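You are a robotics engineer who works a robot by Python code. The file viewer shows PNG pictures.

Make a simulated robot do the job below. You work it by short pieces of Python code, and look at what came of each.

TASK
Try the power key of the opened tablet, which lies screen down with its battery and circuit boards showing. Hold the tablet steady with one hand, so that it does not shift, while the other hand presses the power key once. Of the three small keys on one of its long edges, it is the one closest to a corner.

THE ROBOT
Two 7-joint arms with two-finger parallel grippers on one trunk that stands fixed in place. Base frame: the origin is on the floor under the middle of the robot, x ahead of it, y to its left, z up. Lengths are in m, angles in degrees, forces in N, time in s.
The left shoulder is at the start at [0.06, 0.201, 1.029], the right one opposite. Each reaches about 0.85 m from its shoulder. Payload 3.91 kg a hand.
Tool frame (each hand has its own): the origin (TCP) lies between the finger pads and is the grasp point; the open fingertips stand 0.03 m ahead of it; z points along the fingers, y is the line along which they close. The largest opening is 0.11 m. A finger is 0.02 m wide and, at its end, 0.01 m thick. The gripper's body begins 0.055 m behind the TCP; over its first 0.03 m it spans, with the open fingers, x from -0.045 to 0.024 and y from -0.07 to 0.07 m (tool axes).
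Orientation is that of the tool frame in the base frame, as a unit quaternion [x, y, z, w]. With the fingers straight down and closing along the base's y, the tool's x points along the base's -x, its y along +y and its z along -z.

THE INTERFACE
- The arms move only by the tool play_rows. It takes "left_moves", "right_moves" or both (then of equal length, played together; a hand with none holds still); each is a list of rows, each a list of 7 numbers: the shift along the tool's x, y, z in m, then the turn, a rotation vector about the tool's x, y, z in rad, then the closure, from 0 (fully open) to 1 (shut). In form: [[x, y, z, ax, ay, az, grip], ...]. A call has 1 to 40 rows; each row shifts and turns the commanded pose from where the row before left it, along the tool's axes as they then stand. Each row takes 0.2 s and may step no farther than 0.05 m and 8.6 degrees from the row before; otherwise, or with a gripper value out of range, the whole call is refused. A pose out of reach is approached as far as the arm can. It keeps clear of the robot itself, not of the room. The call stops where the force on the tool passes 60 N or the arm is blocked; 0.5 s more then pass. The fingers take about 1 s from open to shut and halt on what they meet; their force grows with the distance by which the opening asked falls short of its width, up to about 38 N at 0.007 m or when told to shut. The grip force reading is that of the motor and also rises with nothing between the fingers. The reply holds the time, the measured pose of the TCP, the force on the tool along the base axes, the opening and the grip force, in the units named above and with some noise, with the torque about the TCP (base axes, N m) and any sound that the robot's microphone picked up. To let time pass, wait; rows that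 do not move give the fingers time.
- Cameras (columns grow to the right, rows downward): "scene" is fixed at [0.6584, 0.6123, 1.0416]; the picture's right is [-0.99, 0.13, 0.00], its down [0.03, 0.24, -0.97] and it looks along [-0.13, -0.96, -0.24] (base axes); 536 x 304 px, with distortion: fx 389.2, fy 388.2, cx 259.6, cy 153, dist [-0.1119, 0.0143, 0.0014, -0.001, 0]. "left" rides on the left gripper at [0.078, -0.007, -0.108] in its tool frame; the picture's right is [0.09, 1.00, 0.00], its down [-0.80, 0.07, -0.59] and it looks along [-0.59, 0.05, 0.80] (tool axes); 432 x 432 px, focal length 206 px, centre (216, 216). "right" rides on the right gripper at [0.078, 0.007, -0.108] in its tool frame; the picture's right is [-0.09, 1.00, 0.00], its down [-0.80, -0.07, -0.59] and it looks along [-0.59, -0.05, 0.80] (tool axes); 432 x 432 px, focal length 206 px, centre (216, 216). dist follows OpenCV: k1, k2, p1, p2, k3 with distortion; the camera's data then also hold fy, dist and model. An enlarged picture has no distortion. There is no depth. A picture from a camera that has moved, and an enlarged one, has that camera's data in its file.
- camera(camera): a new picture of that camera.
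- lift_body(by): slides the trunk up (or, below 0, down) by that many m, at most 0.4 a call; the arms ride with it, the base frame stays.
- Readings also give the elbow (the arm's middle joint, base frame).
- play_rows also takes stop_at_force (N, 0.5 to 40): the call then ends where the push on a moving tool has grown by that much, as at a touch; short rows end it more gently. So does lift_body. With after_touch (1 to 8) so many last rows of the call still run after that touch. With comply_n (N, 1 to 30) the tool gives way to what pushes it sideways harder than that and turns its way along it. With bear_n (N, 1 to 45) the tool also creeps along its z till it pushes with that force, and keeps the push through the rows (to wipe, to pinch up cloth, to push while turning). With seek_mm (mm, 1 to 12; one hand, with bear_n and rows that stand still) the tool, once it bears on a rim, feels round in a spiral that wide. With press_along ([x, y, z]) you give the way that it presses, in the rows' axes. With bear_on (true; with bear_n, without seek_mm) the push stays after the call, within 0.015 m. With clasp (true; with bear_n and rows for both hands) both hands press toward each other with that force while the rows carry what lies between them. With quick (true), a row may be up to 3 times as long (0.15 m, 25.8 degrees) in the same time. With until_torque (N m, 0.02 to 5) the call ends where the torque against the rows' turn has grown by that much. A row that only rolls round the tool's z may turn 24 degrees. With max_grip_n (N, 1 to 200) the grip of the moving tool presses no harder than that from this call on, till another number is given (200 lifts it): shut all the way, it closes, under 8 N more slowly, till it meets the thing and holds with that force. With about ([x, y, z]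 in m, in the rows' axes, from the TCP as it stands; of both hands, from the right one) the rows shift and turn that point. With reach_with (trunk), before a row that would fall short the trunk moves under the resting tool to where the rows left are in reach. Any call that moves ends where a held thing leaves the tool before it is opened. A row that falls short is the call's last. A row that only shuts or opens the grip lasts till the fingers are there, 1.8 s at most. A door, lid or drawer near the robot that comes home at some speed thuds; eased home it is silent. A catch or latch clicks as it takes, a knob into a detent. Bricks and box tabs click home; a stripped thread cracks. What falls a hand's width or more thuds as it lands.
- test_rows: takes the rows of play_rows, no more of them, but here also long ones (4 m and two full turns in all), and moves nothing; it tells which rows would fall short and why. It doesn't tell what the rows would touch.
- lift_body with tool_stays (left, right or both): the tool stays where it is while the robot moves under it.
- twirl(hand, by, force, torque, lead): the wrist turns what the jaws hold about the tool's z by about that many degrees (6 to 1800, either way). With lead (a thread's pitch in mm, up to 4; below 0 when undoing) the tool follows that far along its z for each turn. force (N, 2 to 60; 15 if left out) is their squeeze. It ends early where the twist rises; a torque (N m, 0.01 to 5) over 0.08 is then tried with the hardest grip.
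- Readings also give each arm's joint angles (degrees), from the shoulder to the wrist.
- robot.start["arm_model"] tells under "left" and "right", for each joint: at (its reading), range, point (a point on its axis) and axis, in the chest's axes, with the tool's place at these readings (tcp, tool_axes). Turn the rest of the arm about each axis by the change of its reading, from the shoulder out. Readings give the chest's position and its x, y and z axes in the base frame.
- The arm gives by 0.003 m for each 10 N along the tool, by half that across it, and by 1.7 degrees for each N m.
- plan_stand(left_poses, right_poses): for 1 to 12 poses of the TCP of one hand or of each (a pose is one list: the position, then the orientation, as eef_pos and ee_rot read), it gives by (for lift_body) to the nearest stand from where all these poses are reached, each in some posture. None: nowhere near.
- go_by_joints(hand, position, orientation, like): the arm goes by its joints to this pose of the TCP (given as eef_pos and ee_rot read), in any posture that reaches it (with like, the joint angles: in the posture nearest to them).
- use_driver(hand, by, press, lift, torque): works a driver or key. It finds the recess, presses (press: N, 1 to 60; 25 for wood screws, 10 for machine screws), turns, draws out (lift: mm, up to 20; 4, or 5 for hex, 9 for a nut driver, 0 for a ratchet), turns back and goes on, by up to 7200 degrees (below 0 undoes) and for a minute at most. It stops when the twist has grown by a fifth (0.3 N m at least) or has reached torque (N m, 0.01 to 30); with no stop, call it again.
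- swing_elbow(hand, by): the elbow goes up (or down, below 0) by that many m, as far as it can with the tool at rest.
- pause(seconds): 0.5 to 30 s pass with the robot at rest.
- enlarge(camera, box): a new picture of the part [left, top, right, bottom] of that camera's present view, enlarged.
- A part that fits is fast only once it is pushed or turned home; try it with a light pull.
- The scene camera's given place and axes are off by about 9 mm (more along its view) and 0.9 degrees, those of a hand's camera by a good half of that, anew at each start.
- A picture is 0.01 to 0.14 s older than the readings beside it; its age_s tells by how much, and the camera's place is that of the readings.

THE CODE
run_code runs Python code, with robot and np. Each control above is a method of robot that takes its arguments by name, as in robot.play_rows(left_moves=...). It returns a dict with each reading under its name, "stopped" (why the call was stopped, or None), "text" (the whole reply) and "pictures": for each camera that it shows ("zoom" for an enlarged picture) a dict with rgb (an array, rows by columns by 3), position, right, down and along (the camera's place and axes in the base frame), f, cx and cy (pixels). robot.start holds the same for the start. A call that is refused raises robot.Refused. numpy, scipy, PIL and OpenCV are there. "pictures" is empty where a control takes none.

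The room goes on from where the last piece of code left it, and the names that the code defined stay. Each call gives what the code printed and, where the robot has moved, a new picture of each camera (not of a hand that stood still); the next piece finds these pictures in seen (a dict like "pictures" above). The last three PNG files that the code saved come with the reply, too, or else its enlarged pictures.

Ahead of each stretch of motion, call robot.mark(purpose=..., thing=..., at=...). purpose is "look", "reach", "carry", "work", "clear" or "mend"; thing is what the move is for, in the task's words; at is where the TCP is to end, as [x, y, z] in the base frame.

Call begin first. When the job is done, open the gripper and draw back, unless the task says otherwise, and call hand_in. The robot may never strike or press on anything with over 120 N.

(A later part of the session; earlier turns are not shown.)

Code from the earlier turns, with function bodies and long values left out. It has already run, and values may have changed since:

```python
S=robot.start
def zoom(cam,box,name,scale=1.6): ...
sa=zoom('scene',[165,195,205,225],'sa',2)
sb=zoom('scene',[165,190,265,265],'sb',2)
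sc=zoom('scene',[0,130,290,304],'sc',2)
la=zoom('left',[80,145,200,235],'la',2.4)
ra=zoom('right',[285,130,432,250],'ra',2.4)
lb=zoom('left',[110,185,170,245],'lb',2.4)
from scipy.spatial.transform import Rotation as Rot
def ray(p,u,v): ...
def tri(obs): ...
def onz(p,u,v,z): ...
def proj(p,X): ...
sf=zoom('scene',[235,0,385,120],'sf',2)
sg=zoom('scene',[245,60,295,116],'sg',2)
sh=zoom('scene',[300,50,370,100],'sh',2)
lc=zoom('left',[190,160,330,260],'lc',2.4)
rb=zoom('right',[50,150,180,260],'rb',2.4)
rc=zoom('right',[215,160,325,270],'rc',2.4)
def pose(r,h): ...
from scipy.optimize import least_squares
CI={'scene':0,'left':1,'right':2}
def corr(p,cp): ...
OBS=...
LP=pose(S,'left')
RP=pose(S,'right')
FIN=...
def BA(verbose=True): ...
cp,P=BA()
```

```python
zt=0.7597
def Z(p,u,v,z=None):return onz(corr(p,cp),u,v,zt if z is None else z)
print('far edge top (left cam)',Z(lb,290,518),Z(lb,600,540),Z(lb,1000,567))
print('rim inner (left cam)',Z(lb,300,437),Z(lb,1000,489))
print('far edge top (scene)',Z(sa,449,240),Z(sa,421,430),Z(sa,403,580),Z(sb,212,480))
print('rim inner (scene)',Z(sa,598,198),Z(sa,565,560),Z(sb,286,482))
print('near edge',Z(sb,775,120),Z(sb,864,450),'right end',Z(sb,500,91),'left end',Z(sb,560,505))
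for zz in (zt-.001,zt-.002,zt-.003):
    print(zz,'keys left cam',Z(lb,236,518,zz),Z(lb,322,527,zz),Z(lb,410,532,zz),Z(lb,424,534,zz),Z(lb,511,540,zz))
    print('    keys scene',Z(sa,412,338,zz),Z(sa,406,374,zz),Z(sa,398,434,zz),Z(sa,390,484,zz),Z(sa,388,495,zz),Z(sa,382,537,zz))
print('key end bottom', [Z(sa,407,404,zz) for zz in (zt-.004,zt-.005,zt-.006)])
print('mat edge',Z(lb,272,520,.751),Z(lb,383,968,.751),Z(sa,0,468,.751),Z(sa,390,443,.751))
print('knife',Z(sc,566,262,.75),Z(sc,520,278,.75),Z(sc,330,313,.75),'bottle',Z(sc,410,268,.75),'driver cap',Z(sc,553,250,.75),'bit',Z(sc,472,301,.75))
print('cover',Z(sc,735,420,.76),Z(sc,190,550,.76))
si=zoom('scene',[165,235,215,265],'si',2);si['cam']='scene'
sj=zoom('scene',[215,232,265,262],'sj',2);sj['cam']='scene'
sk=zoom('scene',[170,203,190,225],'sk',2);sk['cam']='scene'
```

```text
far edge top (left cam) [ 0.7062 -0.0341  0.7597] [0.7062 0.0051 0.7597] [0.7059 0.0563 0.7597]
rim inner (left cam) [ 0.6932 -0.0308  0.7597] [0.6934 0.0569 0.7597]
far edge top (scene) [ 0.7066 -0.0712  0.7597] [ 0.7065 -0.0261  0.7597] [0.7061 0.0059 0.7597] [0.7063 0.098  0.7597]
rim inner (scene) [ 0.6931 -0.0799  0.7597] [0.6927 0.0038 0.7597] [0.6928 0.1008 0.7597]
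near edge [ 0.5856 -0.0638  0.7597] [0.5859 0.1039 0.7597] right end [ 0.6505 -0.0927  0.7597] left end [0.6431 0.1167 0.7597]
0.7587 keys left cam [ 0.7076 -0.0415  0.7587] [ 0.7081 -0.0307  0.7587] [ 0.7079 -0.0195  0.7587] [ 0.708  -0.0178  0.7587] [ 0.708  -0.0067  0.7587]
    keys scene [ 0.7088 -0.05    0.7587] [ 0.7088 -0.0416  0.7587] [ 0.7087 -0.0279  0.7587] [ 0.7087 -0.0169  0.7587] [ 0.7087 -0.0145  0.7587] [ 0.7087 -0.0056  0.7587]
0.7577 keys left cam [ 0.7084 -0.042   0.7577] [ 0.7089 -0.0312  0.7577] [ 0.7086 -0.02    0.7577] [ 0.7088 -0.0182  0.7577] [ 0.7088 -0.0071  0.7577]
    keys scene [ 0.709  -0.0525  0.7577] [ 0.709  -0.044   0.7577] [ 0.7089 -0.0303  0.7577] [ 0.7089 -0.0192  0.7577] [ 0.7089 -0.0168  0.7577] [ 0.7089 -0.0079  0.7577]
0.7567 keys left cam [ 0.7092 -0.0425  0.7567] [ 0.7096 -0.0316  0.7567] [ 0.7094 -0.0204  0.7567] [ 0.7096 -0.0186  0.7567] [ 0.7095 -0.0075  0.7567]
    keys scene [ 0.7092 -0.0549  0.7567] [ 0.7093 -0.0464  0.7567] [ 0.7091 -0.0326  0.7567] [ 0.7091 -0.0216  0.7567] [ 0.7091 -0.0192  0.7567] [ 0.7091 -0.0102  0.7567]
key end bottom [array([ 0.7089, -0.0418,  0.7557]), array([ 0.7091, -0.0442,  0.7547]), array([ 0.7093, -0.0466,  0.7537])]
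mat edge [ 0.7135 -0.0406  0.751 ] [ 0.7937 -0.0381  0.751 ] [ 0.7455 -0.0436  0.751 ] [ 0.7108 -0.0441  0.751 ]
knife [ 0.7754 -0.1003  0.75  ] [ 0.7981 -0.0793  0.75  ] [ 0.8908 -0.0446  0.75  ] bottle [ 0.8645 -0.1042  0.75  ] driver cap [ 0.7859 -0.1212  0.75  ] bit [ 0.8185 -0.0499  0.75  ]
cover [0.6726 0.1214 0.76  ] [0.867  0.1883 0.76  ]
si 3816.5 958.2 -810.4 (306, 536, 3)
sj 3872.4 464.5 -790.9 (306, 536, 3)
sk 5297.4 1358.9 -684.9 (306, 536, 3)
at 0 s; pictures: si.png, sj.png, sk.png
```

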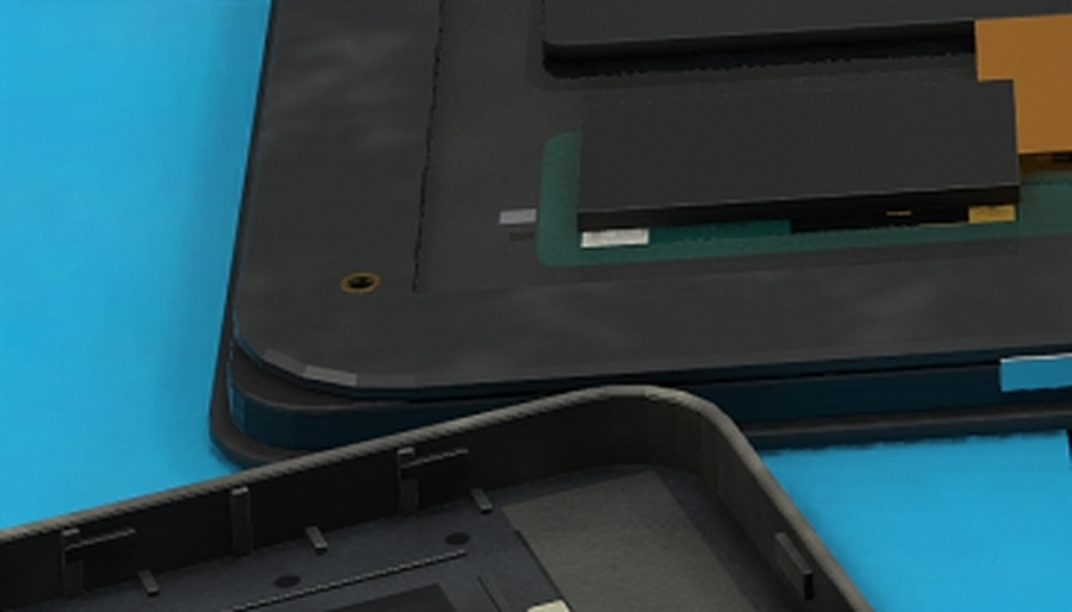

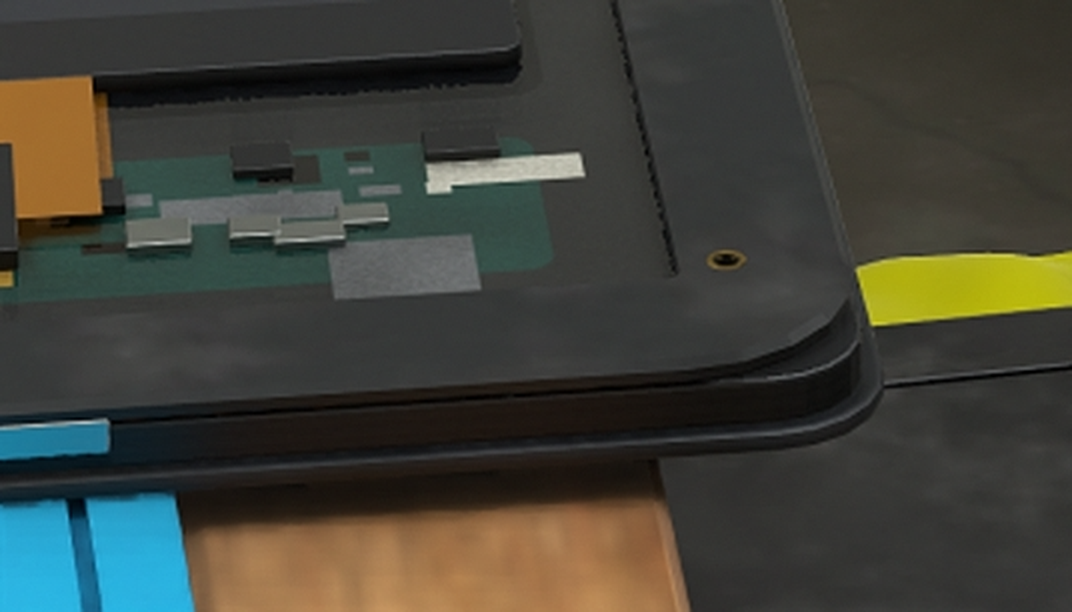

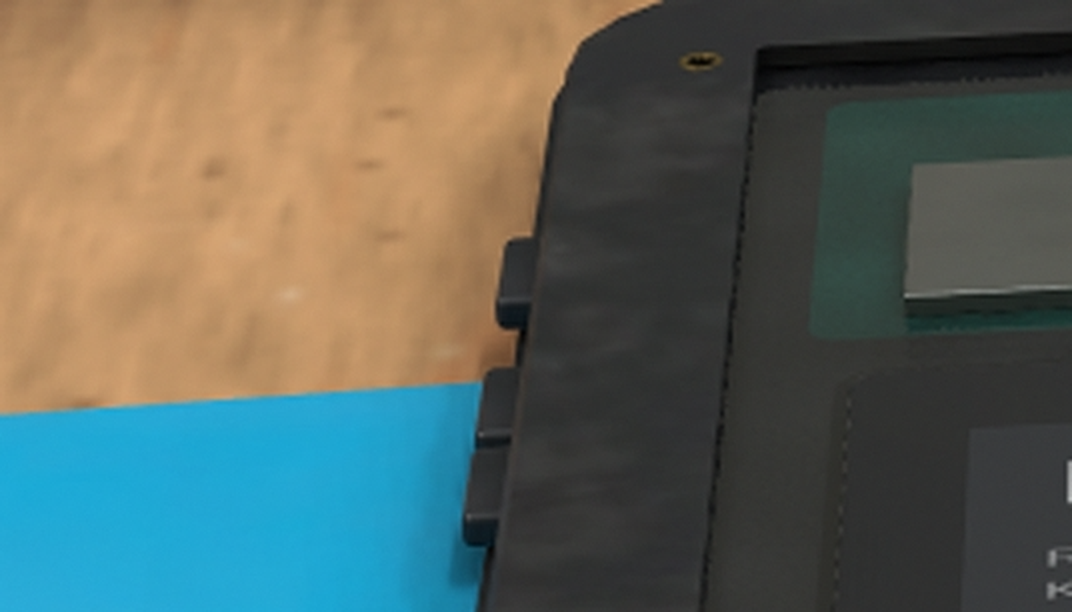

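```python
from scipy.spatial.transform import Slerp
R0=np.diag([-1.,1,-1])
def ori(az,lean,roll=0):
    return (Rot.from_euler('x',roll,degrees=True)*Rot.from_euler('z',az,degrees=True)*Rot.from_euler('y',-lean,degrees=True)).as_matrix()@R0
EDGE=np.array([.01,0,.03])
def rows_from(poses,grips):
    out=[]
    for (t0,Ra),(t1,Rb),g in zip(poses[:-1],poses[1:],grips):
        out.append([float(v) for v in list(Ra.T@(t1-t0))+list(Rot.from_matrix(Ra.T@Rb).as_rotvec())+[g]])
    return out
def path(p0,p1,n,via=None):
    sl=Slerp([0,1],Rot.from_matrix([p0[1],p1[1]]));ps=[]
    for i in range(n+1):
        u=i/n;s=u*u*(3-2*u)
        c=(p0[0]+p1[0])/2 if via is None else np.array(via)
        ps.append(((1-s)**2*p0[0]+2*s*(1-s)*c+s*s*p1[0],sl(s).as_matrix()))
    return ps
RL=ori(-55,38);RR=ori(0,14)
holdpt=np.array([.6997,.060,zt])
tL=holdpt-RL@EDGE
presspt=np.array([.7089,-.050,zt-.006])
tR=presspt-RR@EDGE
print(tL,tR)
def cloud(t,R):
    def box(x,y,z):
        g=np.meshgrid(*[np.linspace(a,b,max(2,int((b-a)/.006))) for a,b in (x,y,z)]);return np.stack([q.ravel() for q in g],1)
    pts=np.vstack([box((-.01,.01),(-.02,.02),(-.055,.03)),box((-.045,.024),(-.07,.07),(-.11,-.055)),box((-.04,.04),(-.045,.045),(-.25,-.11)),box((.03,.10),(-.03,.03),(-.135,-.09))])
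    return t+pts@R.T
from scipy.spatial import cKDTree
print('clear',cKDTree(cloud(tL,RL)).query(cloud(tR,RR))[0].min(),cKDTree(cloud(tL,RL)).query(cloud(tR+[.01,0,.03],RR))[0].min())
hL=(tL+[0,0,.02],RL);hR=(tR+[.010,0,.026],RR)
n=16
g=[min(1,(i+1)/10) for i in range(n)]
pl=path(LP,hL,n,via=hL[0]+[-.03,.02,.11]);pr=path(RP,hR,n,via=hR[0]+[-.02,-.02,.11])
rl=rows_from(pl,g);rr=rows_from(pr,g)
print([round(cKDTree(cloud(*a)).query(cloud(*b))[0].min(),3) for a,b in zip(pl,pr)])
for r in (rl,rr):print(np.linalg.norm(np.array(r)[:,:3],axis=1).max(),np.degrees(np.linalg.norm(np.array(r)[:,3:6],axis=1).max()))
ext_l=rows_from([hL,(tL-[0,0,.005],RL)],[1]);ext_r=rows_from([hR,(tR+[.01,0,0],RR)],[1])
print(robot.test_rows(left_moves=rl+ext_l,right_moves=rr+ext_r)['text'])
for lean in (8,10,12,14,16,18):
    R_=ori(0,lean);t_=presspt+[.01,0,0]-R_@EDGE
    print(lean,robot.test_rows(right_moves=rows_from(path(RP,(t_,R_),n),g))['text'])
```

```text
[0.6936 0.0687 0.7895] [ 0.7113 -0.05    0.7852]
clear 0.02336972036908133 0.03339363226703151
[np.float64(0.225), np.float64(0.22), np.float64(0.206), np.float64(0.186), np.float64(0.162), np.float64(0.135), np.float64(0.109), np.float64(0.084), np.float64(0.062), np.float64(0.046), np.float64(0.036), np.float64(0.034), np.float64(0.032), np.float64(0.031), np.float64(0.03), np.float64(0.03), np.float64(0.03)]
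0.029987843145487053 6.160658620122409
0.03163178691471619 1.3056640625000002
every row is in reach
8 right hand would fall short: row 16 (row 16: joint 4 at its end (1 is at the shoulder); short by 0.004 m and 0.0 degrees; no clear posture reaches the last pose from here; it does with the tool turned by [21.0, -21.0, 3.0] degrees about the base axes; with reach_with the robot looks for a place from which the rows are in reach)
10 every row is in reach
12 every row is in reach
14 every row is in reach
16 every row is in reach
18 every row is in reach
at 0 s; pictures: scene
```

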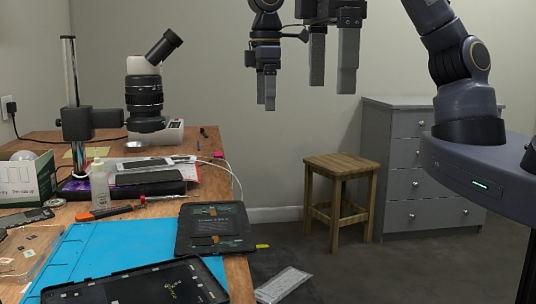

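```python
robot.mark(purpose='reach',thing='opened tablet',at=[float(v) for v in hL[0]])
r1=robot.play_rows(left_moves=rl,right_moves=rr)
print(r1['text']);print(hL[0],hR[0])
for h,T in(('left',hL),('right',hR)):
    t,R=pose(r1,h);print(h,t-T[0],np.degrees(Rot.from_matrix(R@T[1].T).as_rotvec()),t+R@EDGE)
```

```text
time: 4.5
left_eef_pos: [0.6936, 0.0679, 0.8113]
left_ee_rot: [0.435, 0.839, -0.151, 0.29]
left_ft_force: [-0.4, 0.0, -0.7]
left_moment: [-0.03, 0.02, -0.03]
left_width: 0.0001
left_gripper_force: 29.3
left_joint angles: [11.7, 70.1, 26.6, 60.7, -20.6, 32.2, -49.5]
left_elbow: [0.3717, 0.301, 1.1157]
right_eef_pos: [0.7206, -0.0501, 0.8128]
right_ee_rot: [0.001, 0.993, -0.001, 0.12]
right_ft_force: [0.4, 1.0, 0.8]
right_moment: [-0.03, -0.04, 0.02]
right_width: 0.0
right_gripper_force: 28.9
right_joint angles: [-16.7, 82.0, -15.9, 30.4, -8.3, 59.6, 17.1]
right_elbow: [0.3801, -0.1282, 1.1073]
left joints allow a turn about the tool's z of: [140.0, -260.0]
right joints allow a turn about the tool's z of: [160.0, -200.0]
trunk travel left (down, up): [-0.473, 0.117]
chest position: [0.0025, -0.0, 1.028]
chest axes: [[1.0, 0.0, -0.0032], [0.0, 1.0, -0.0005], [0.0032, 0.0005, 1.0]]
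[0.6936 0.0687 0.8095] [ 0.7213 -0.05    0.8112]
left [-0.     -0.0008  0.0018] [-0.1725 -0.0457  0.1676] [0.6997 0.0592 0.7815]
right [-0.0007 -0.0001  0.0016] [-0.0997  0.2189 -0.1277] [ 0.718  -0.0501  0.7813]
at 4 s; pictures: scene, right, left
```

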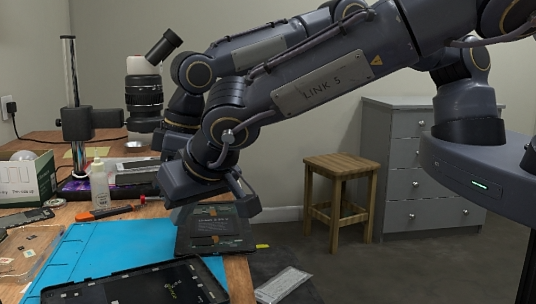

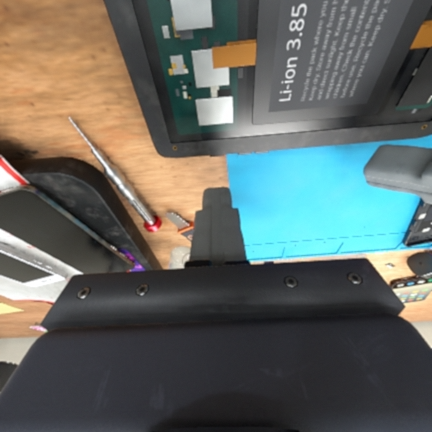

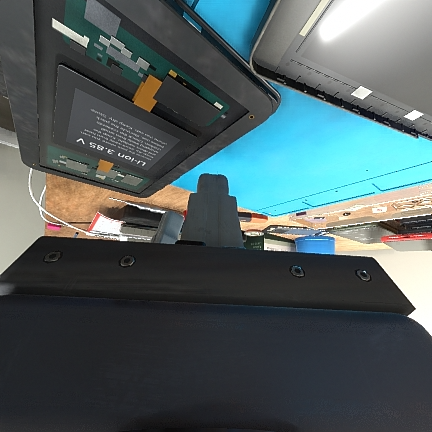

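```python
def zoomc(cam,box,name,scale=2.4):
    p=zoom(cam,box,name,scale);p['cam']=cam;return p
rd=zoomc('right',[160,105,280,225],'rd')
re=zoomc('right',[332,100,432,200],'re')
ld=zoomc('left',[130,85,270,225],'ld')
for p in (rd,re,ld):
    print({k:proj(corr(p,cp),P[k]).round(0) for k in ('FR','FL','batFL','labFL')})
```

```text
rd 743.3 201.6 399.6 (432, 432, 3)
re 892.0 -501.1 501.1 (432, 432, 3)
ld 637.1 265.4 404.2 (432, 432, 3)
{'FR': array([126., 386.]), 'FL': array([2256.,  207.]), 'batFL': array([1853.,   94.]), 'labFL': array([1774.,    7.])}
{'FR': array([-1632.,   515.]), 'FL': array([924., 300.]), 'batFL': array([441., 165.]), 'labFL': array([346.,  60.])}
{'FR': array([108., 816.]), 'FL': array([927., 255.]), 'batFL': array([524., 403.]), 'labFL': array([400., 420.])}
at 4 s; pictures: rd.png, re.png, ld.png
```

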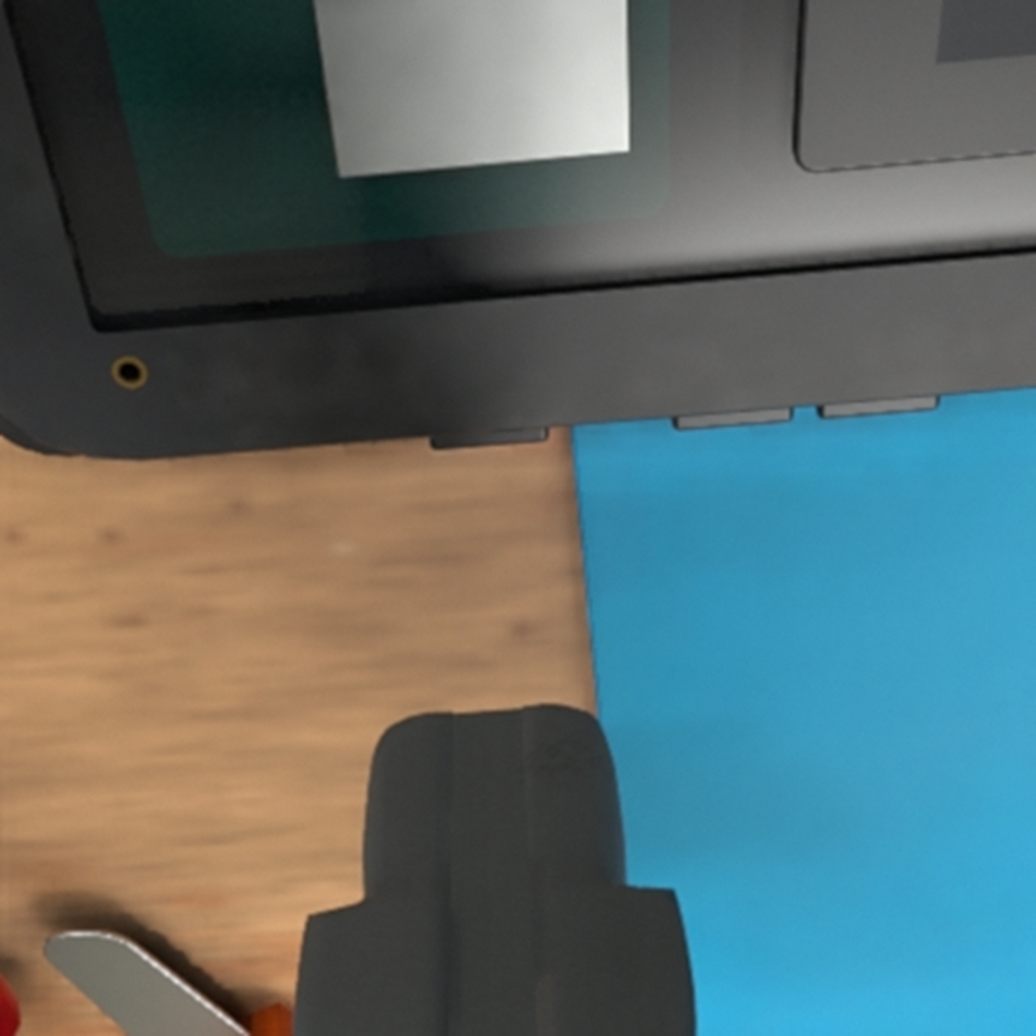

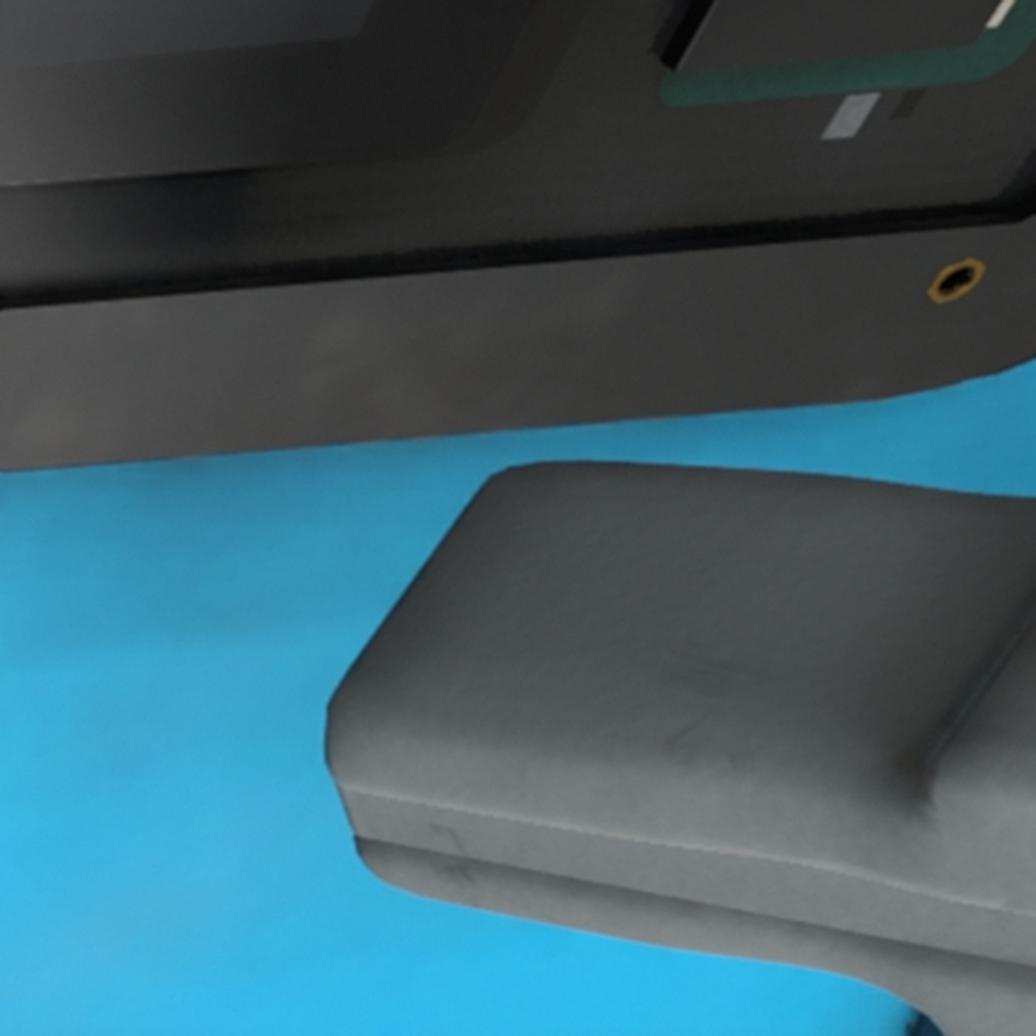

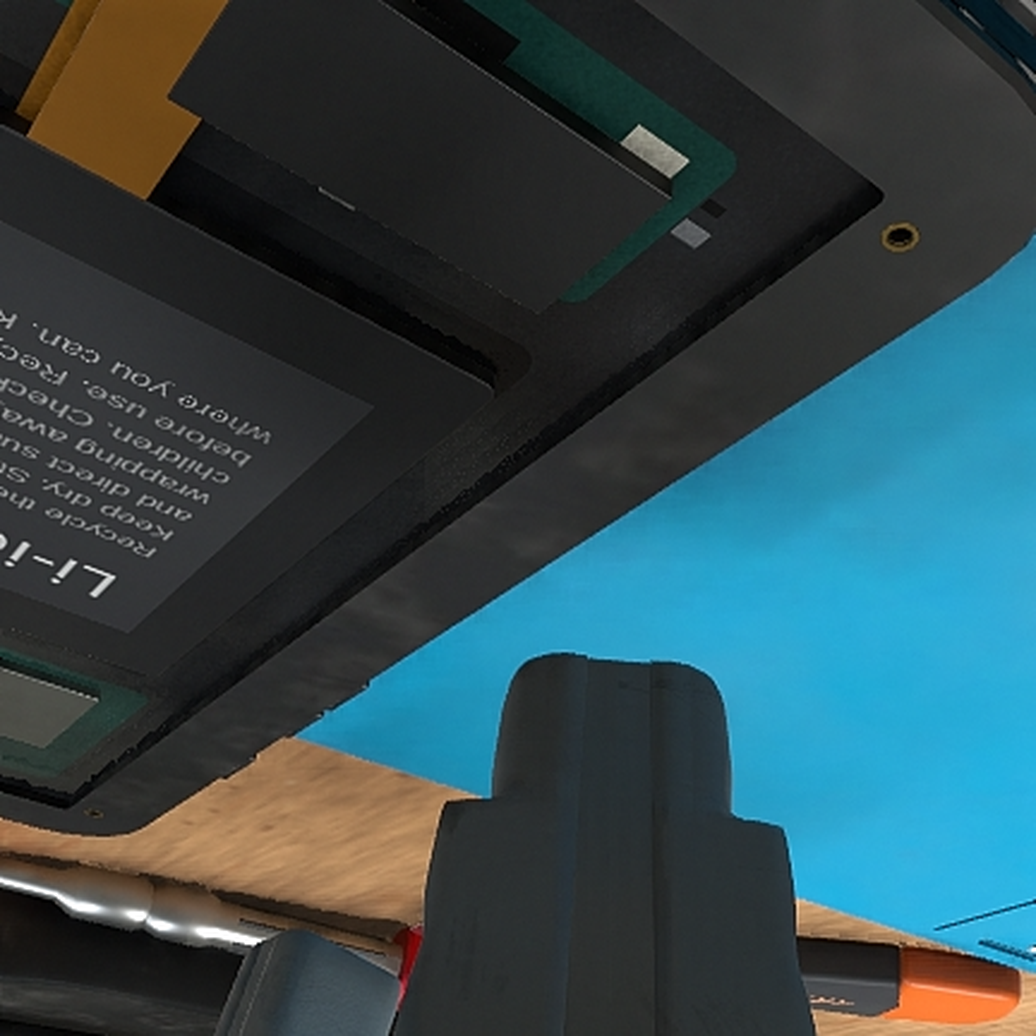

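```python
LP1=pose(r1,'left');RP1=pose(r1,'right')
OBS['FR']+=[(rd,129.5,372),(ld,95,813)]
OBS['FL']+=[(re,956,280),(ld,900,237),(si,360,283)]
OBS['NL']+=[(sj,727,260)]
OBS['labFL']+=[(re,357,35),(ld,375,406)]
OBS.pop('batNL',None);OBS.pop('batFL',None)
OBS['can1']=[(rd,629,151),(sa,705,381),(ld,98,699)]
OBS['can2']=[(rd,340,178),(sa,712,283),(ld,40,749)]
OBS['pk_l']=[(rd,548,441),(sk,496,303),(lb,236,519)]
OBS['pk_r']=[(rd,432,449),(sk,505,238)]
OBS['v2_l']=[(rd,938,408),(sk,463,517),(lb,511,540)]
OBS['pad']=[(re,850,116),(ld,691,234),(si,518,216)]
FIN+=[(rd,RP1,1,0,0,488,710),(ld,LP1,1,0,0,619,661)]
cp,P=BA()
zt=(P['FR'][2]+P['FL'][2])/2;print(zt)
print('edge',Z(rd,300,447),Z(rd,1000,391),Z(re,400,439),Z(ld,650,497),'inner',Z(re,400,276),Z(ld,550,460))
```

```text
cost 27.54413431927053 101
[[  9.9886   9.0835 -11.0554]
 [  3.495    1.9193   7.5641]
 [ -2.5643  -7.4675  -2.3071]] [[-0.1867  0.3327  0.1316]
 [ 0.4456 -0.2637 -0.1891]
 [ 0.0109  0.6402 -0.1912]] [-0.0002  0.0013  0.0014]
NR [ 0.5933 -0.078   0.7584] [0.4 0.4 0.9] [ 0.3 -0.   0.2 -0.3 -0.2  0.3  0.1  0.2]
NL [0.5929 0.0978 0.7589] [0.4 0.5 0.9] [ 0.5  0.5 -0.2  0.1 -0.   0.8  0.3 -0.1]
FL [0.6948 0.0981 0.7593] [0.4 0.5 0.8] [ 0.2 -0.2  0.4 -0.2  0.9 -0.2 -0.7 -0.2  0.4 -0.  -0.1 -0.5]
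FR [ 0.6954 -0.078   0.7589] [0.3 0.4 0.7] [-0.2  0.1 -0.   0.1  0.6 -0.5 -0.2  0.2 -0.6 -0.2  0.2  0.5]
drv [ 0.6703 -0.1462  0.7513] [0.5 0.5 0.9] [ 0.3  0.2 -0.   0.3]
labFL [0.6752 0.0502 0.7591] [0.4 0.4 0.8] [-0.1  0.1  0.4  0.  -1.3 -0.8  0.4  0.3 -0.2  0.3]
labNL [0.6129 0.0497 0.7587] [0.4 0.5 0.9] [-0.1  0.4 -0.6  0.3  0.3 -0.3]
clip1 [0.7276 0.1433 0.7542] [0.6 0.6 0.8] [ 0.1 -0.   0.1 -0.  -0.1  0.1]
clip2 [0.7658 0.1573 0.7543] [0.6 0.6 0.8] [-0.5 -0.6  0.3 -0.3 -0.1 -0.2]
clip3 [0.767 0.216 0.754] [0.8 0.8 0.9] [-0.2 -0.2  0.1 -0.3]
clip4 [0.6735 0.1699 0.7537] [0.7 0.7 1. ] [-0.2 -0.1  0.1 -0.2]
redbox [0.76   0.4676 0.1378] [2.2 3.7 6.3] [ 0.  -0.4  0.   0.4]
redbox2 [0.7616 0.3754 0.1348] [2.2 3.  6.1] [-0.1  0.6 -0.  -0.6]
whbox [0.7618 0.4719 0.3244] [1.9 3.1 4.3] [ 0.1 -0.8  0.   0.7]
whbox2 [0.7673 0.3812 0.3178] [1.9 2.5 4.1] [-0.1  0.9 -0.  -0.8]
paper [ 0.6678 -0.198   0.7624] [0.9 0.5 1.3] [ 0.6  0.4 -0.   0.3]
gold [ 0.6113 -0.0679  0.7566] [0.4 0.4 0.9] [-0.   0.2 -0.1 -0.5  0.1  0.5]
can1 [ 0.6802 -0.0348  0.7584] [0.4 0.4 0.7] [-0.1 -0.5  0.1  0.1  0.5  0.6]
can2 [ 0.6801 -0.0575  0.7587] [0.4 0.4 0.7] [-0.1 -0.7  0.2 -0.3  1.5  0.2]
pk_l [ 0.7071 -0.0423  0.7565] [0.4 0.4 0.8] [ 0.2 -0.4 -0.1  0.1 -0.3  0.3]
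pk_r [ 0.7071 -0.0529  0.7567] [0.4 0.4 0.8] [-0.   0.3  0.2  0.2]
v2_l [ 0.7069 -0.0073  0.7567] [0.4 0.4 0.8] [ 0.3  0.1 -0.1  0.2 -0.4 -0.1]
pad [0.6838 0.0856 0.7574] [0.4 0.5 0.8] [ 0.  -0.1 -0.1 -0.2 -0.3 -0.2]
[-0.7  0.4  0.2  0.1  0.4  0.1 -0.8 -0.8  0.  -0.6 -2.5 -0.6 -0.2 -2.6
 -0.2 -0.4 -0.9  0.2  0.  -0.  -0.   0.9  0.3  0.2  0.9 -0.3 -2.2  1.1
  0.8  3.1]
0.7590797866443049
edge [ 0.7041 -0.0644  0.7591] [ 0.7041 -0.0028  0.7591] [0.7038 0.0664 0.7591] [0.7032 0.057  0.7591] inner [0.6913 0.0604 0.7591] [0.6922 0.055  0.7591]
at 4 s; pictures: none, as the robot has not moved
```

```python
def lin(R,steps,g=1):
    return [[float(v) for v in R.T@np.array(s)]+[0,0,0,g] for s in steps]
t,R=LP1
holdpt=np.array([.698,.0592,zt])
d=holdpt-(t+R@EDGE);print(d)
steps=[[d[0]/4,d[1]/4,-z] for z in (.004,.005,.005,.004)]+[[0,0,-.001]]*9
robot.mark(purpose='reach',thing='opened tablet (frame rim)',at=[float(v) for v in t+d])
r2=robot.play_rows(left_moves=lin(R,steps),stop_at_force=3)
print(r2['text']);t,R=pose(r2,'left');print(t+R@EDGE)
```

```text
[-0.0017  0.     -0.0225]
time: 7.1
left_eef_pos: [0.6917, 0.0693, 0.7905]
left_ee_rot: [0.434, 0.84, -0.15, 0.29]
left_ft_force: [-0.1, -0.7, 0.7]
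left_moment: [-0.02, 0.01, 0.0]
left_width: 0.0001
left_gripper_force: 29.3
left_joint angles: [12.4, 72.3, 26.5, 60.3, -20.9, 30.6, -50.7]
left_elbow: [0.3759, 0.3037, 1.1036]
right_eef_pos: [0.7205, -0.0501, 0.8126]
right_ee_rot: [0.001, 0.993, -0.002, 0.12]
right_ft_force: [0.5, 0.3, 0.2]
right_moment: [0.01, 0.03, -0.02]
right_width: 0.0
right_gripper_force: 29.4
right_joint angles: [-16.7, 82.1, -15.9, 30.3, -8.3, 59.6, 17.1]
right_elbow: [0.3801, -0.1282, 1.1073]
left joints allow a turn about the tool's z of: [140.0, -270.0]
trunk travel left (down, up): [-0.473, 0.117]
chest position: [0.0025, -0.0, 1.0279]
chest axes: [[1.0, 0.0, -0.0032], [0.0, 1.0, -0.0004], [0.0032, 0.0004, 1.0]]
stopped in row 11 (left hand): the force on the tool changed by as much as was asked; the commanded pose now lies on the row's line, as far along as the tool got
[0.6979 0.0606 0.7607]
at 7 s; pictures: scene, left
```

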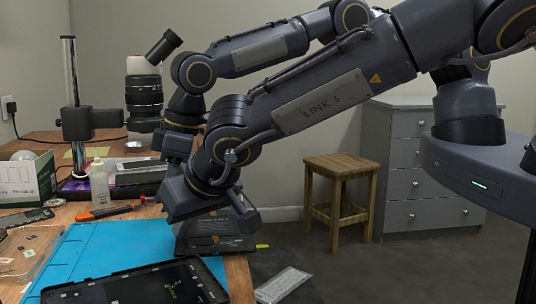

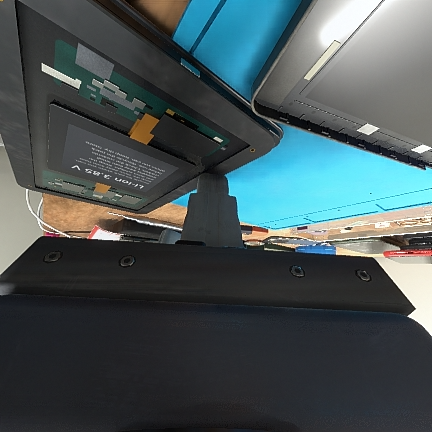

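```python
re2=zoomc('right',[332,80,432,180],'re2')
ld2=zoomc('left',[160,120,270,230],'ld2')
for p in (re2,ld2):
    print({k:proj(corr(p,cp),P[k]).round(0) for k in ('FL','labFL')},proj(corr(p,cp),t+R@EDGE))
```

```text
re2 892.0 -501.1 587.5 (432, 432, 3)
ld2 810.9 219.9 377.0 (432, 432, 3)
{'FL': array([955., 490.]), 'labFL': array([360., 247.])} [368.8808 590.0863]
{'FL': array([871., 300.]), 'labFL': array([176., 465.])} [512.8988 543.3857]
at 7 s; pictures: re2.png, ld2.png
```

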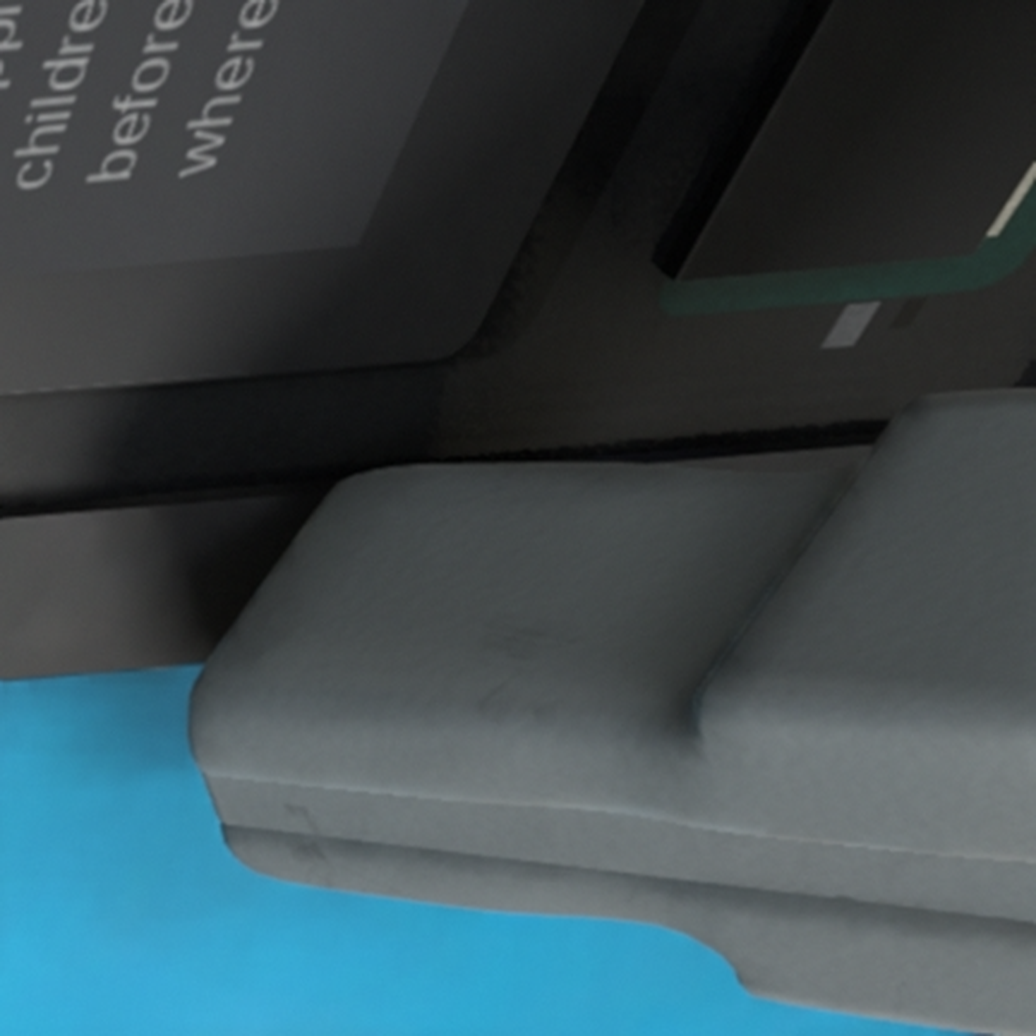

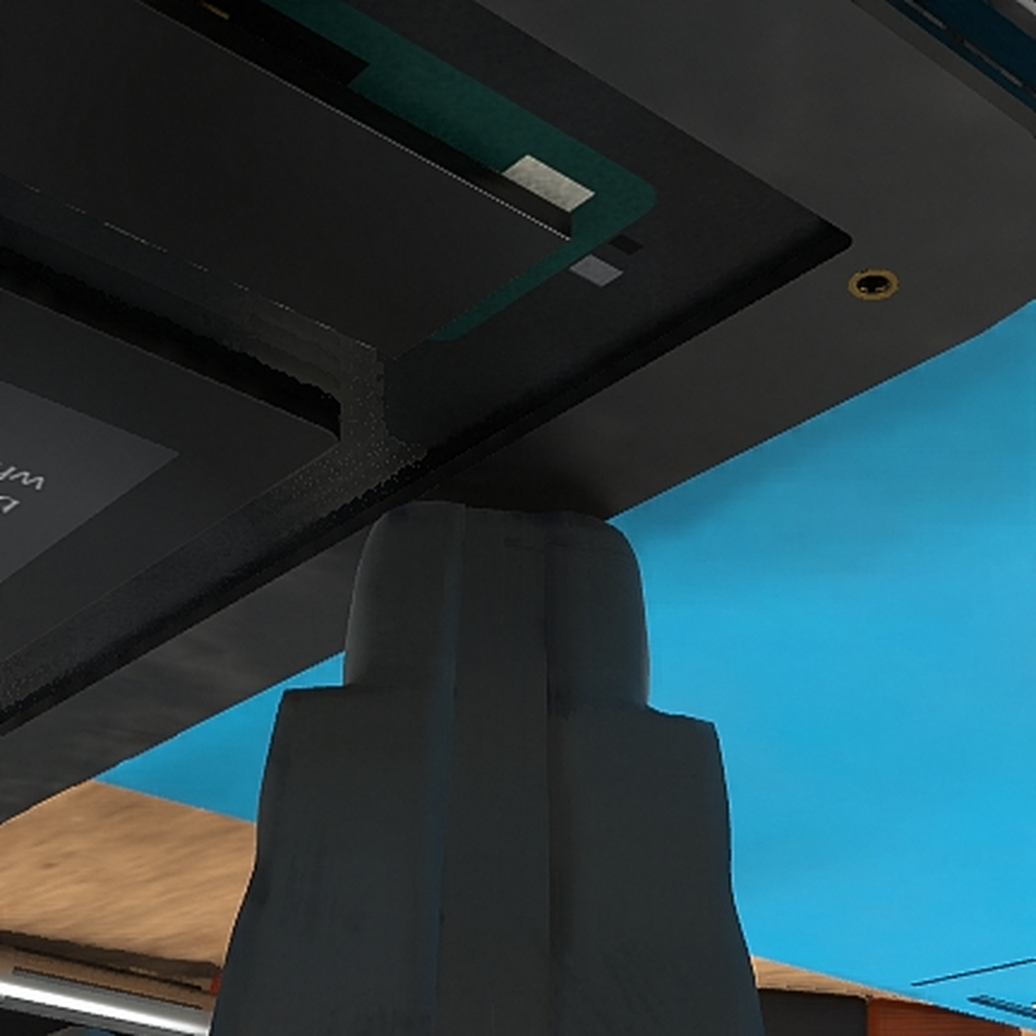

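```python
robot.mark(purpose='work',thing='opened tablet (hold steady)',at=[float(v) for v in t])
a=np.radians(27)
r3=robot.play_rows(left_moves=[[0,0,0,0,0,0,1]]*4,bear_n=18,bear_on=True,press_along=[float(np.sin(a)),0,float(np.cos(a))])
print(r3['text']);t,R=pose(r3,'left');print(t+R@EDGE)
rd3=zoomc('right',[160,105,280,225],'rd3')
print(proj(corr(rd3,cp),P['FR']),proj(corr(rd,cp),P['FR']))
```

```text
time: 8.1
left_eef_pos: [0.6918, 0.0694, 0.7903]
left_ee_rot: [0.434, 0.839, -0.151, 0.291]
left_ft_force: [-6.7, 3.3, 17.4]
left_mean force: [-5.31, 2.62, 13.53]
left_still pressing with: 18
left_moment: [-0.07, 0.1, -0.09]
left_width: 0.0001
left_gripper_force: 29.8
left_joint angles: [12.5, 72.8, 26.7, 59.8, -20.8, 30.6, -51.0]
left_elbow: [0.3723, 0.3029, 1.0997]
right_eef_pos: [0.7188, -0.0506, 0.8135]
right_ee_rot: [0.001, 0.993, -0.002, 0.12]
right_ft_force: [-0.4, -0.1, 0.6]
right_mean force: [0.21, -0.01, -0.11]
right_moment: [0.02, 0.03, -0.03]
right_width: 0.0
right_gripper_force: 29.4
right_joint angles: [-16.6, 82.4, -15.9, 29.7, -8.3, 59.9, 17.0]
right_elbow: [0.3808, -0.1289, 1.102]
left joints allow a turn about the tool's z of: [140.0, -270.0]
trunk travel left (down, up): [-0.473, 0.117]
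chest position: [0.0014, 0.0007, 1.0295]
chest axes: [[1.0, 0.0002, -0.0013], [-0.0002, 1.0, -0.0006], [0.0013, 0.0006, 1.0]]
[0.698  0.0606 0.7606]
rd3 743.3 201.6 399.6 (432, 432, 3)
[130.8226 380.7287] [127.4725 371.194 ]
at 8 s; pictures: scene, rd3.png
```

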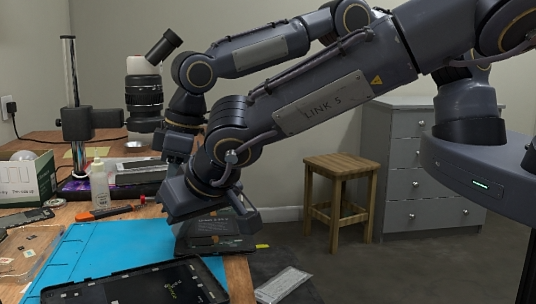

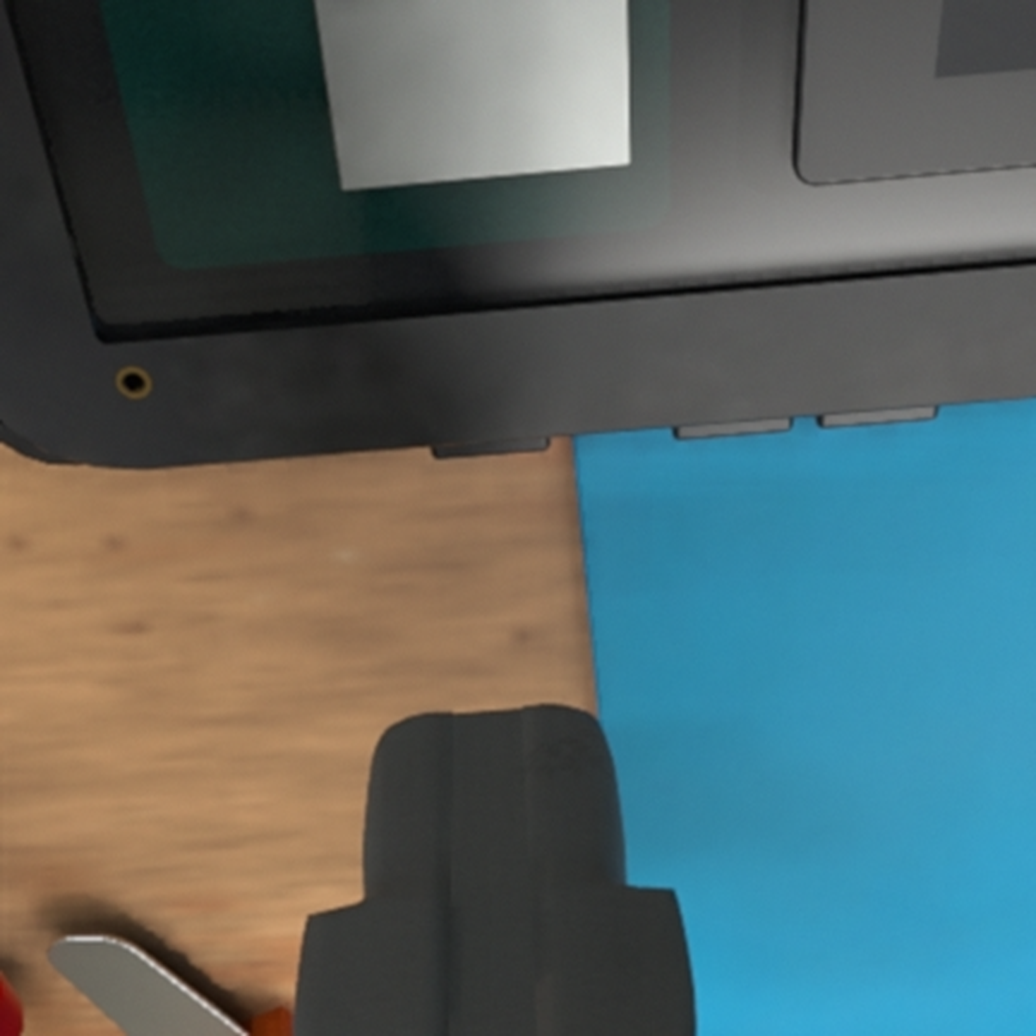

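```python
t,R=pose(r3,'right')
goal=np.array([.7125,-.0495,.7555]);d=goal-(t+R@EDGE);print(d)
w=np.array([2,4,5,5,4,3,2,1.]);w/=w.sum()
robot.mark(purpose='reach',thing='power key',at=[float(v) for v in t+d])
r4=robot.play_rows(right_moves=lin(R,[d*k for k in w]+[[0,0,0]]*2),stop_at_force=4)
print(r4['text']);t,R=pose(r4,'right');print(t+R@EDGE)
rd4=zoomc('right',[160,130,280,250],'rd4')
ld4=zoomc('left',[130,165,200,235],'ld4')
for p in (rd4,ld4):print({k:proj(corr(p,cp),P[k]).round(0) for k in ('FR','pk_l','pk_r')},proj(corr(p,cp),t+R@EDGE))
```

```text
[-0.0037  0.0012 -0.0265]
time: 11.1
left_eef_pos: [0.692, 0.0695, 0.79]
left_ee_rot: [0.435, 0.838, -0.152, 0.292]
left_ft_force: [-5.6, 2.9, 16.9]
left_mean force: [-6.16, 2.94, 17.45]
left_still pressing with: 18
left_moment: [-0.09, 0.1, -0.09]
left_width: 0.0001
left_gripper_force: 30.3
left_joint angles: [12.5, 72.8, 26.8, 59.7, -20.8, 30.7, -51.1]
left_elbow: [0.3756, 0.301, 1.0966]
right_eef_pos: [0.716, -0.0478, 0.7866]
right_ee_rot: [0.001, 0.993, -0.002, 0.12]
right_ft_force: [0.6, -0.1, -0.4]
right_mean force: [0.0, -0.02, -0.06]
right_moment: [0.0, -0.01, 0.0]
right_width: 0.0
right_gripper_force: 29.5
right_joint angles: [-16.1, 84.4, -16.0, 30.6, -8.4, 57.0, 17.5]
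right_elbow: [0.3837, -0.1251, 1.0903]
right joints allow a turn about the tool's z of: [160.0, -200.0]
trunk travel left (down, up): [-0.473, 0.117]
chest position: [0.0016, 0.0006, 1.0294]
chest axes: [[1.0, 0.0, -0.0014], [0.0, 1.0, -0.0006], [0.0014, 0.0006, 1.0]]
[ 0.7134 -0.0479  0.7551]
rd4 743.3 201.6 309.6 (432, 432, 3)
ld4 1274.3 530.7 314.7 (432, 432, 3)
{'FR': array([ 86., 385.]), 'pk_l': array([550., 446.]), 'pk_r': array([422., 457.])} [487.7038 495.7101]
{'FR': array([141., 698.]), 'pk_l': array([468., 613.]), 'pk_r': array([409., 644.])} [515.1136 630.5866]
at 11 s; pictures: scene, right, rd4.png, ld4.png
```

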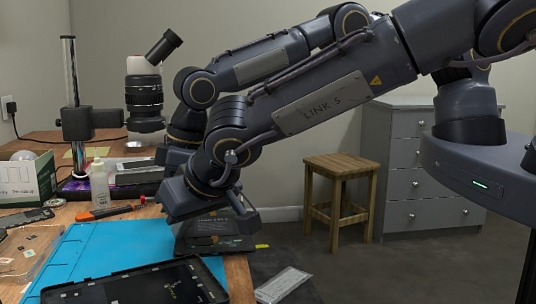

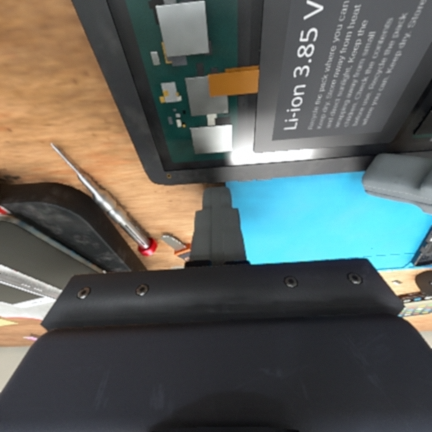

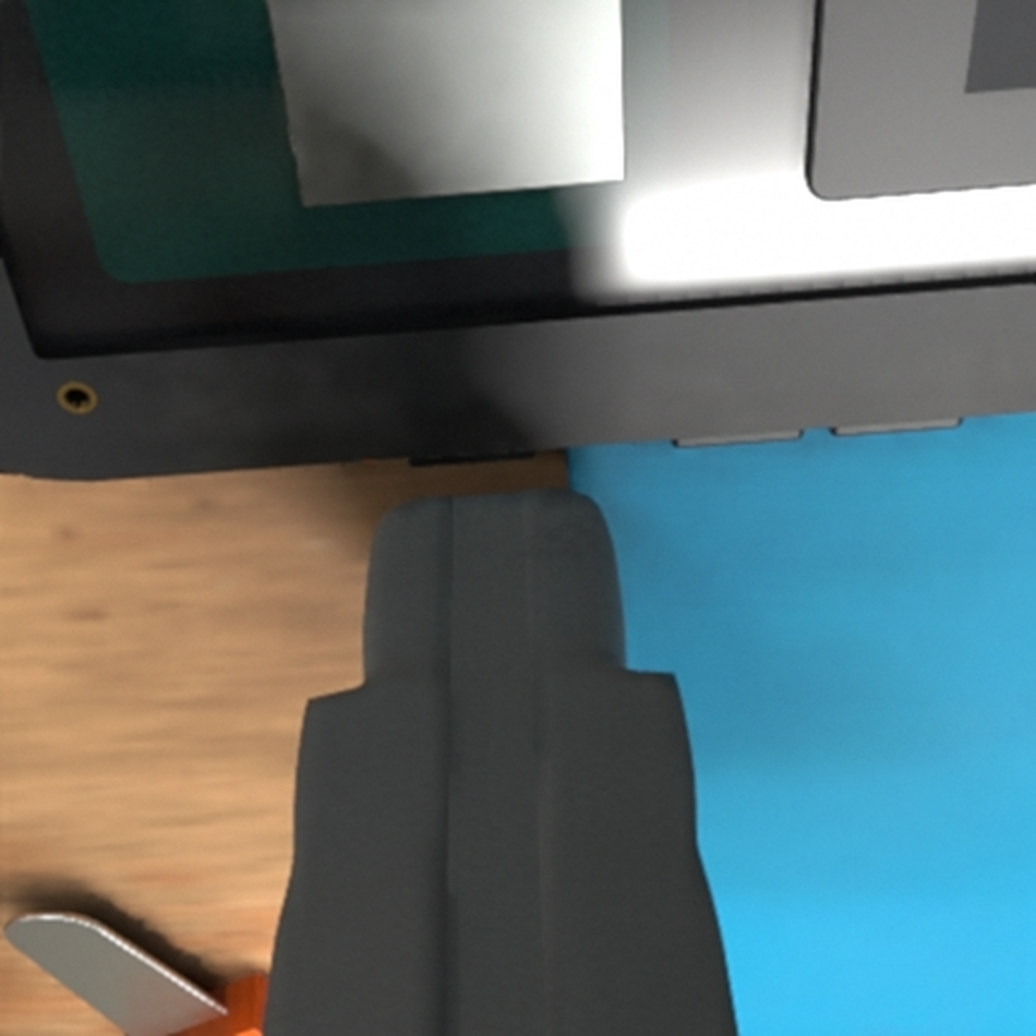

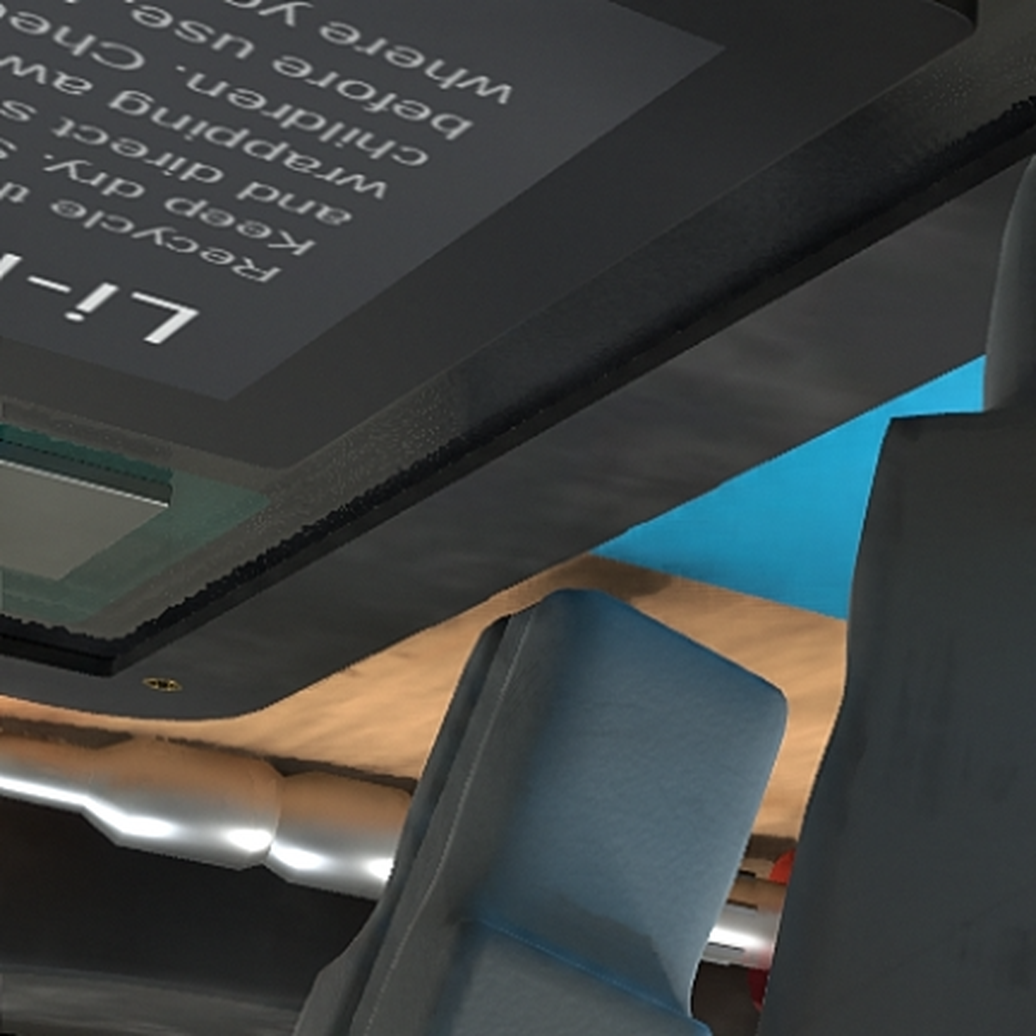

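```python
A=corr(rd4,cp);B=corr(ld4,cp)
fr=tri([(A,77,397),(B,162,684)]);c1=tri([(A,623,180),(B,168,505)]);c2=tri([(A,303,207),(B,56,580)]);tip=tri([(A,526,491),(B,512,615)])
print(fr,P['FR']);print(c1,P['can1']);print(c2,P['can2']);print(tip)
off=np.mean([fr[0]-P['FR'],c1[0]-P['can1'],c2[0]-P['can2']],0)
print('tip in tablet-fit coords',tip[0]-off,'key',P['pk_l'],P['pk_r'])
print('mat/table',tri([(corr(rd,cp),520,628),(corr(sk,cp),389,236)]),tri([(corr(rd,cp),237,507),(A,196,529),(corr(sk,cp),392,113)]))
```

```text
(array([ 0.6976, -0.0795,  0.757 ]), [0.3, 0.3]) [ 0.6954 -0.078   0.7589]
(array([ 0.6824, -0.0359,  0.7566]), [0.2, 0.2]) [ 0.6802 -0.0348  0.7584]
(array([ 0.6824, -0.0591,  0.7567]), [0.3, 0.3]) [ 0.6801 -0.0575  0.7587]
(array([ 0.7121, -0.0447,  0.7554]), [0.6, 0.6])
tip in tablet-fit coords [ 0.7099 -0.0432  0.7573] key [ 0.7071 -0.0423  0.7565] [ 0.7071 -0.0529  0.7567]
mat/table (array([ 0.7173, -0.0453,  0.7635]), [4.3, 4.3]) (array([ 0.7141, -0.0728,  0.7565]), [2.2, 0.7, 2.5])
at 11 s; pictures: none, as the robot has not moved
```

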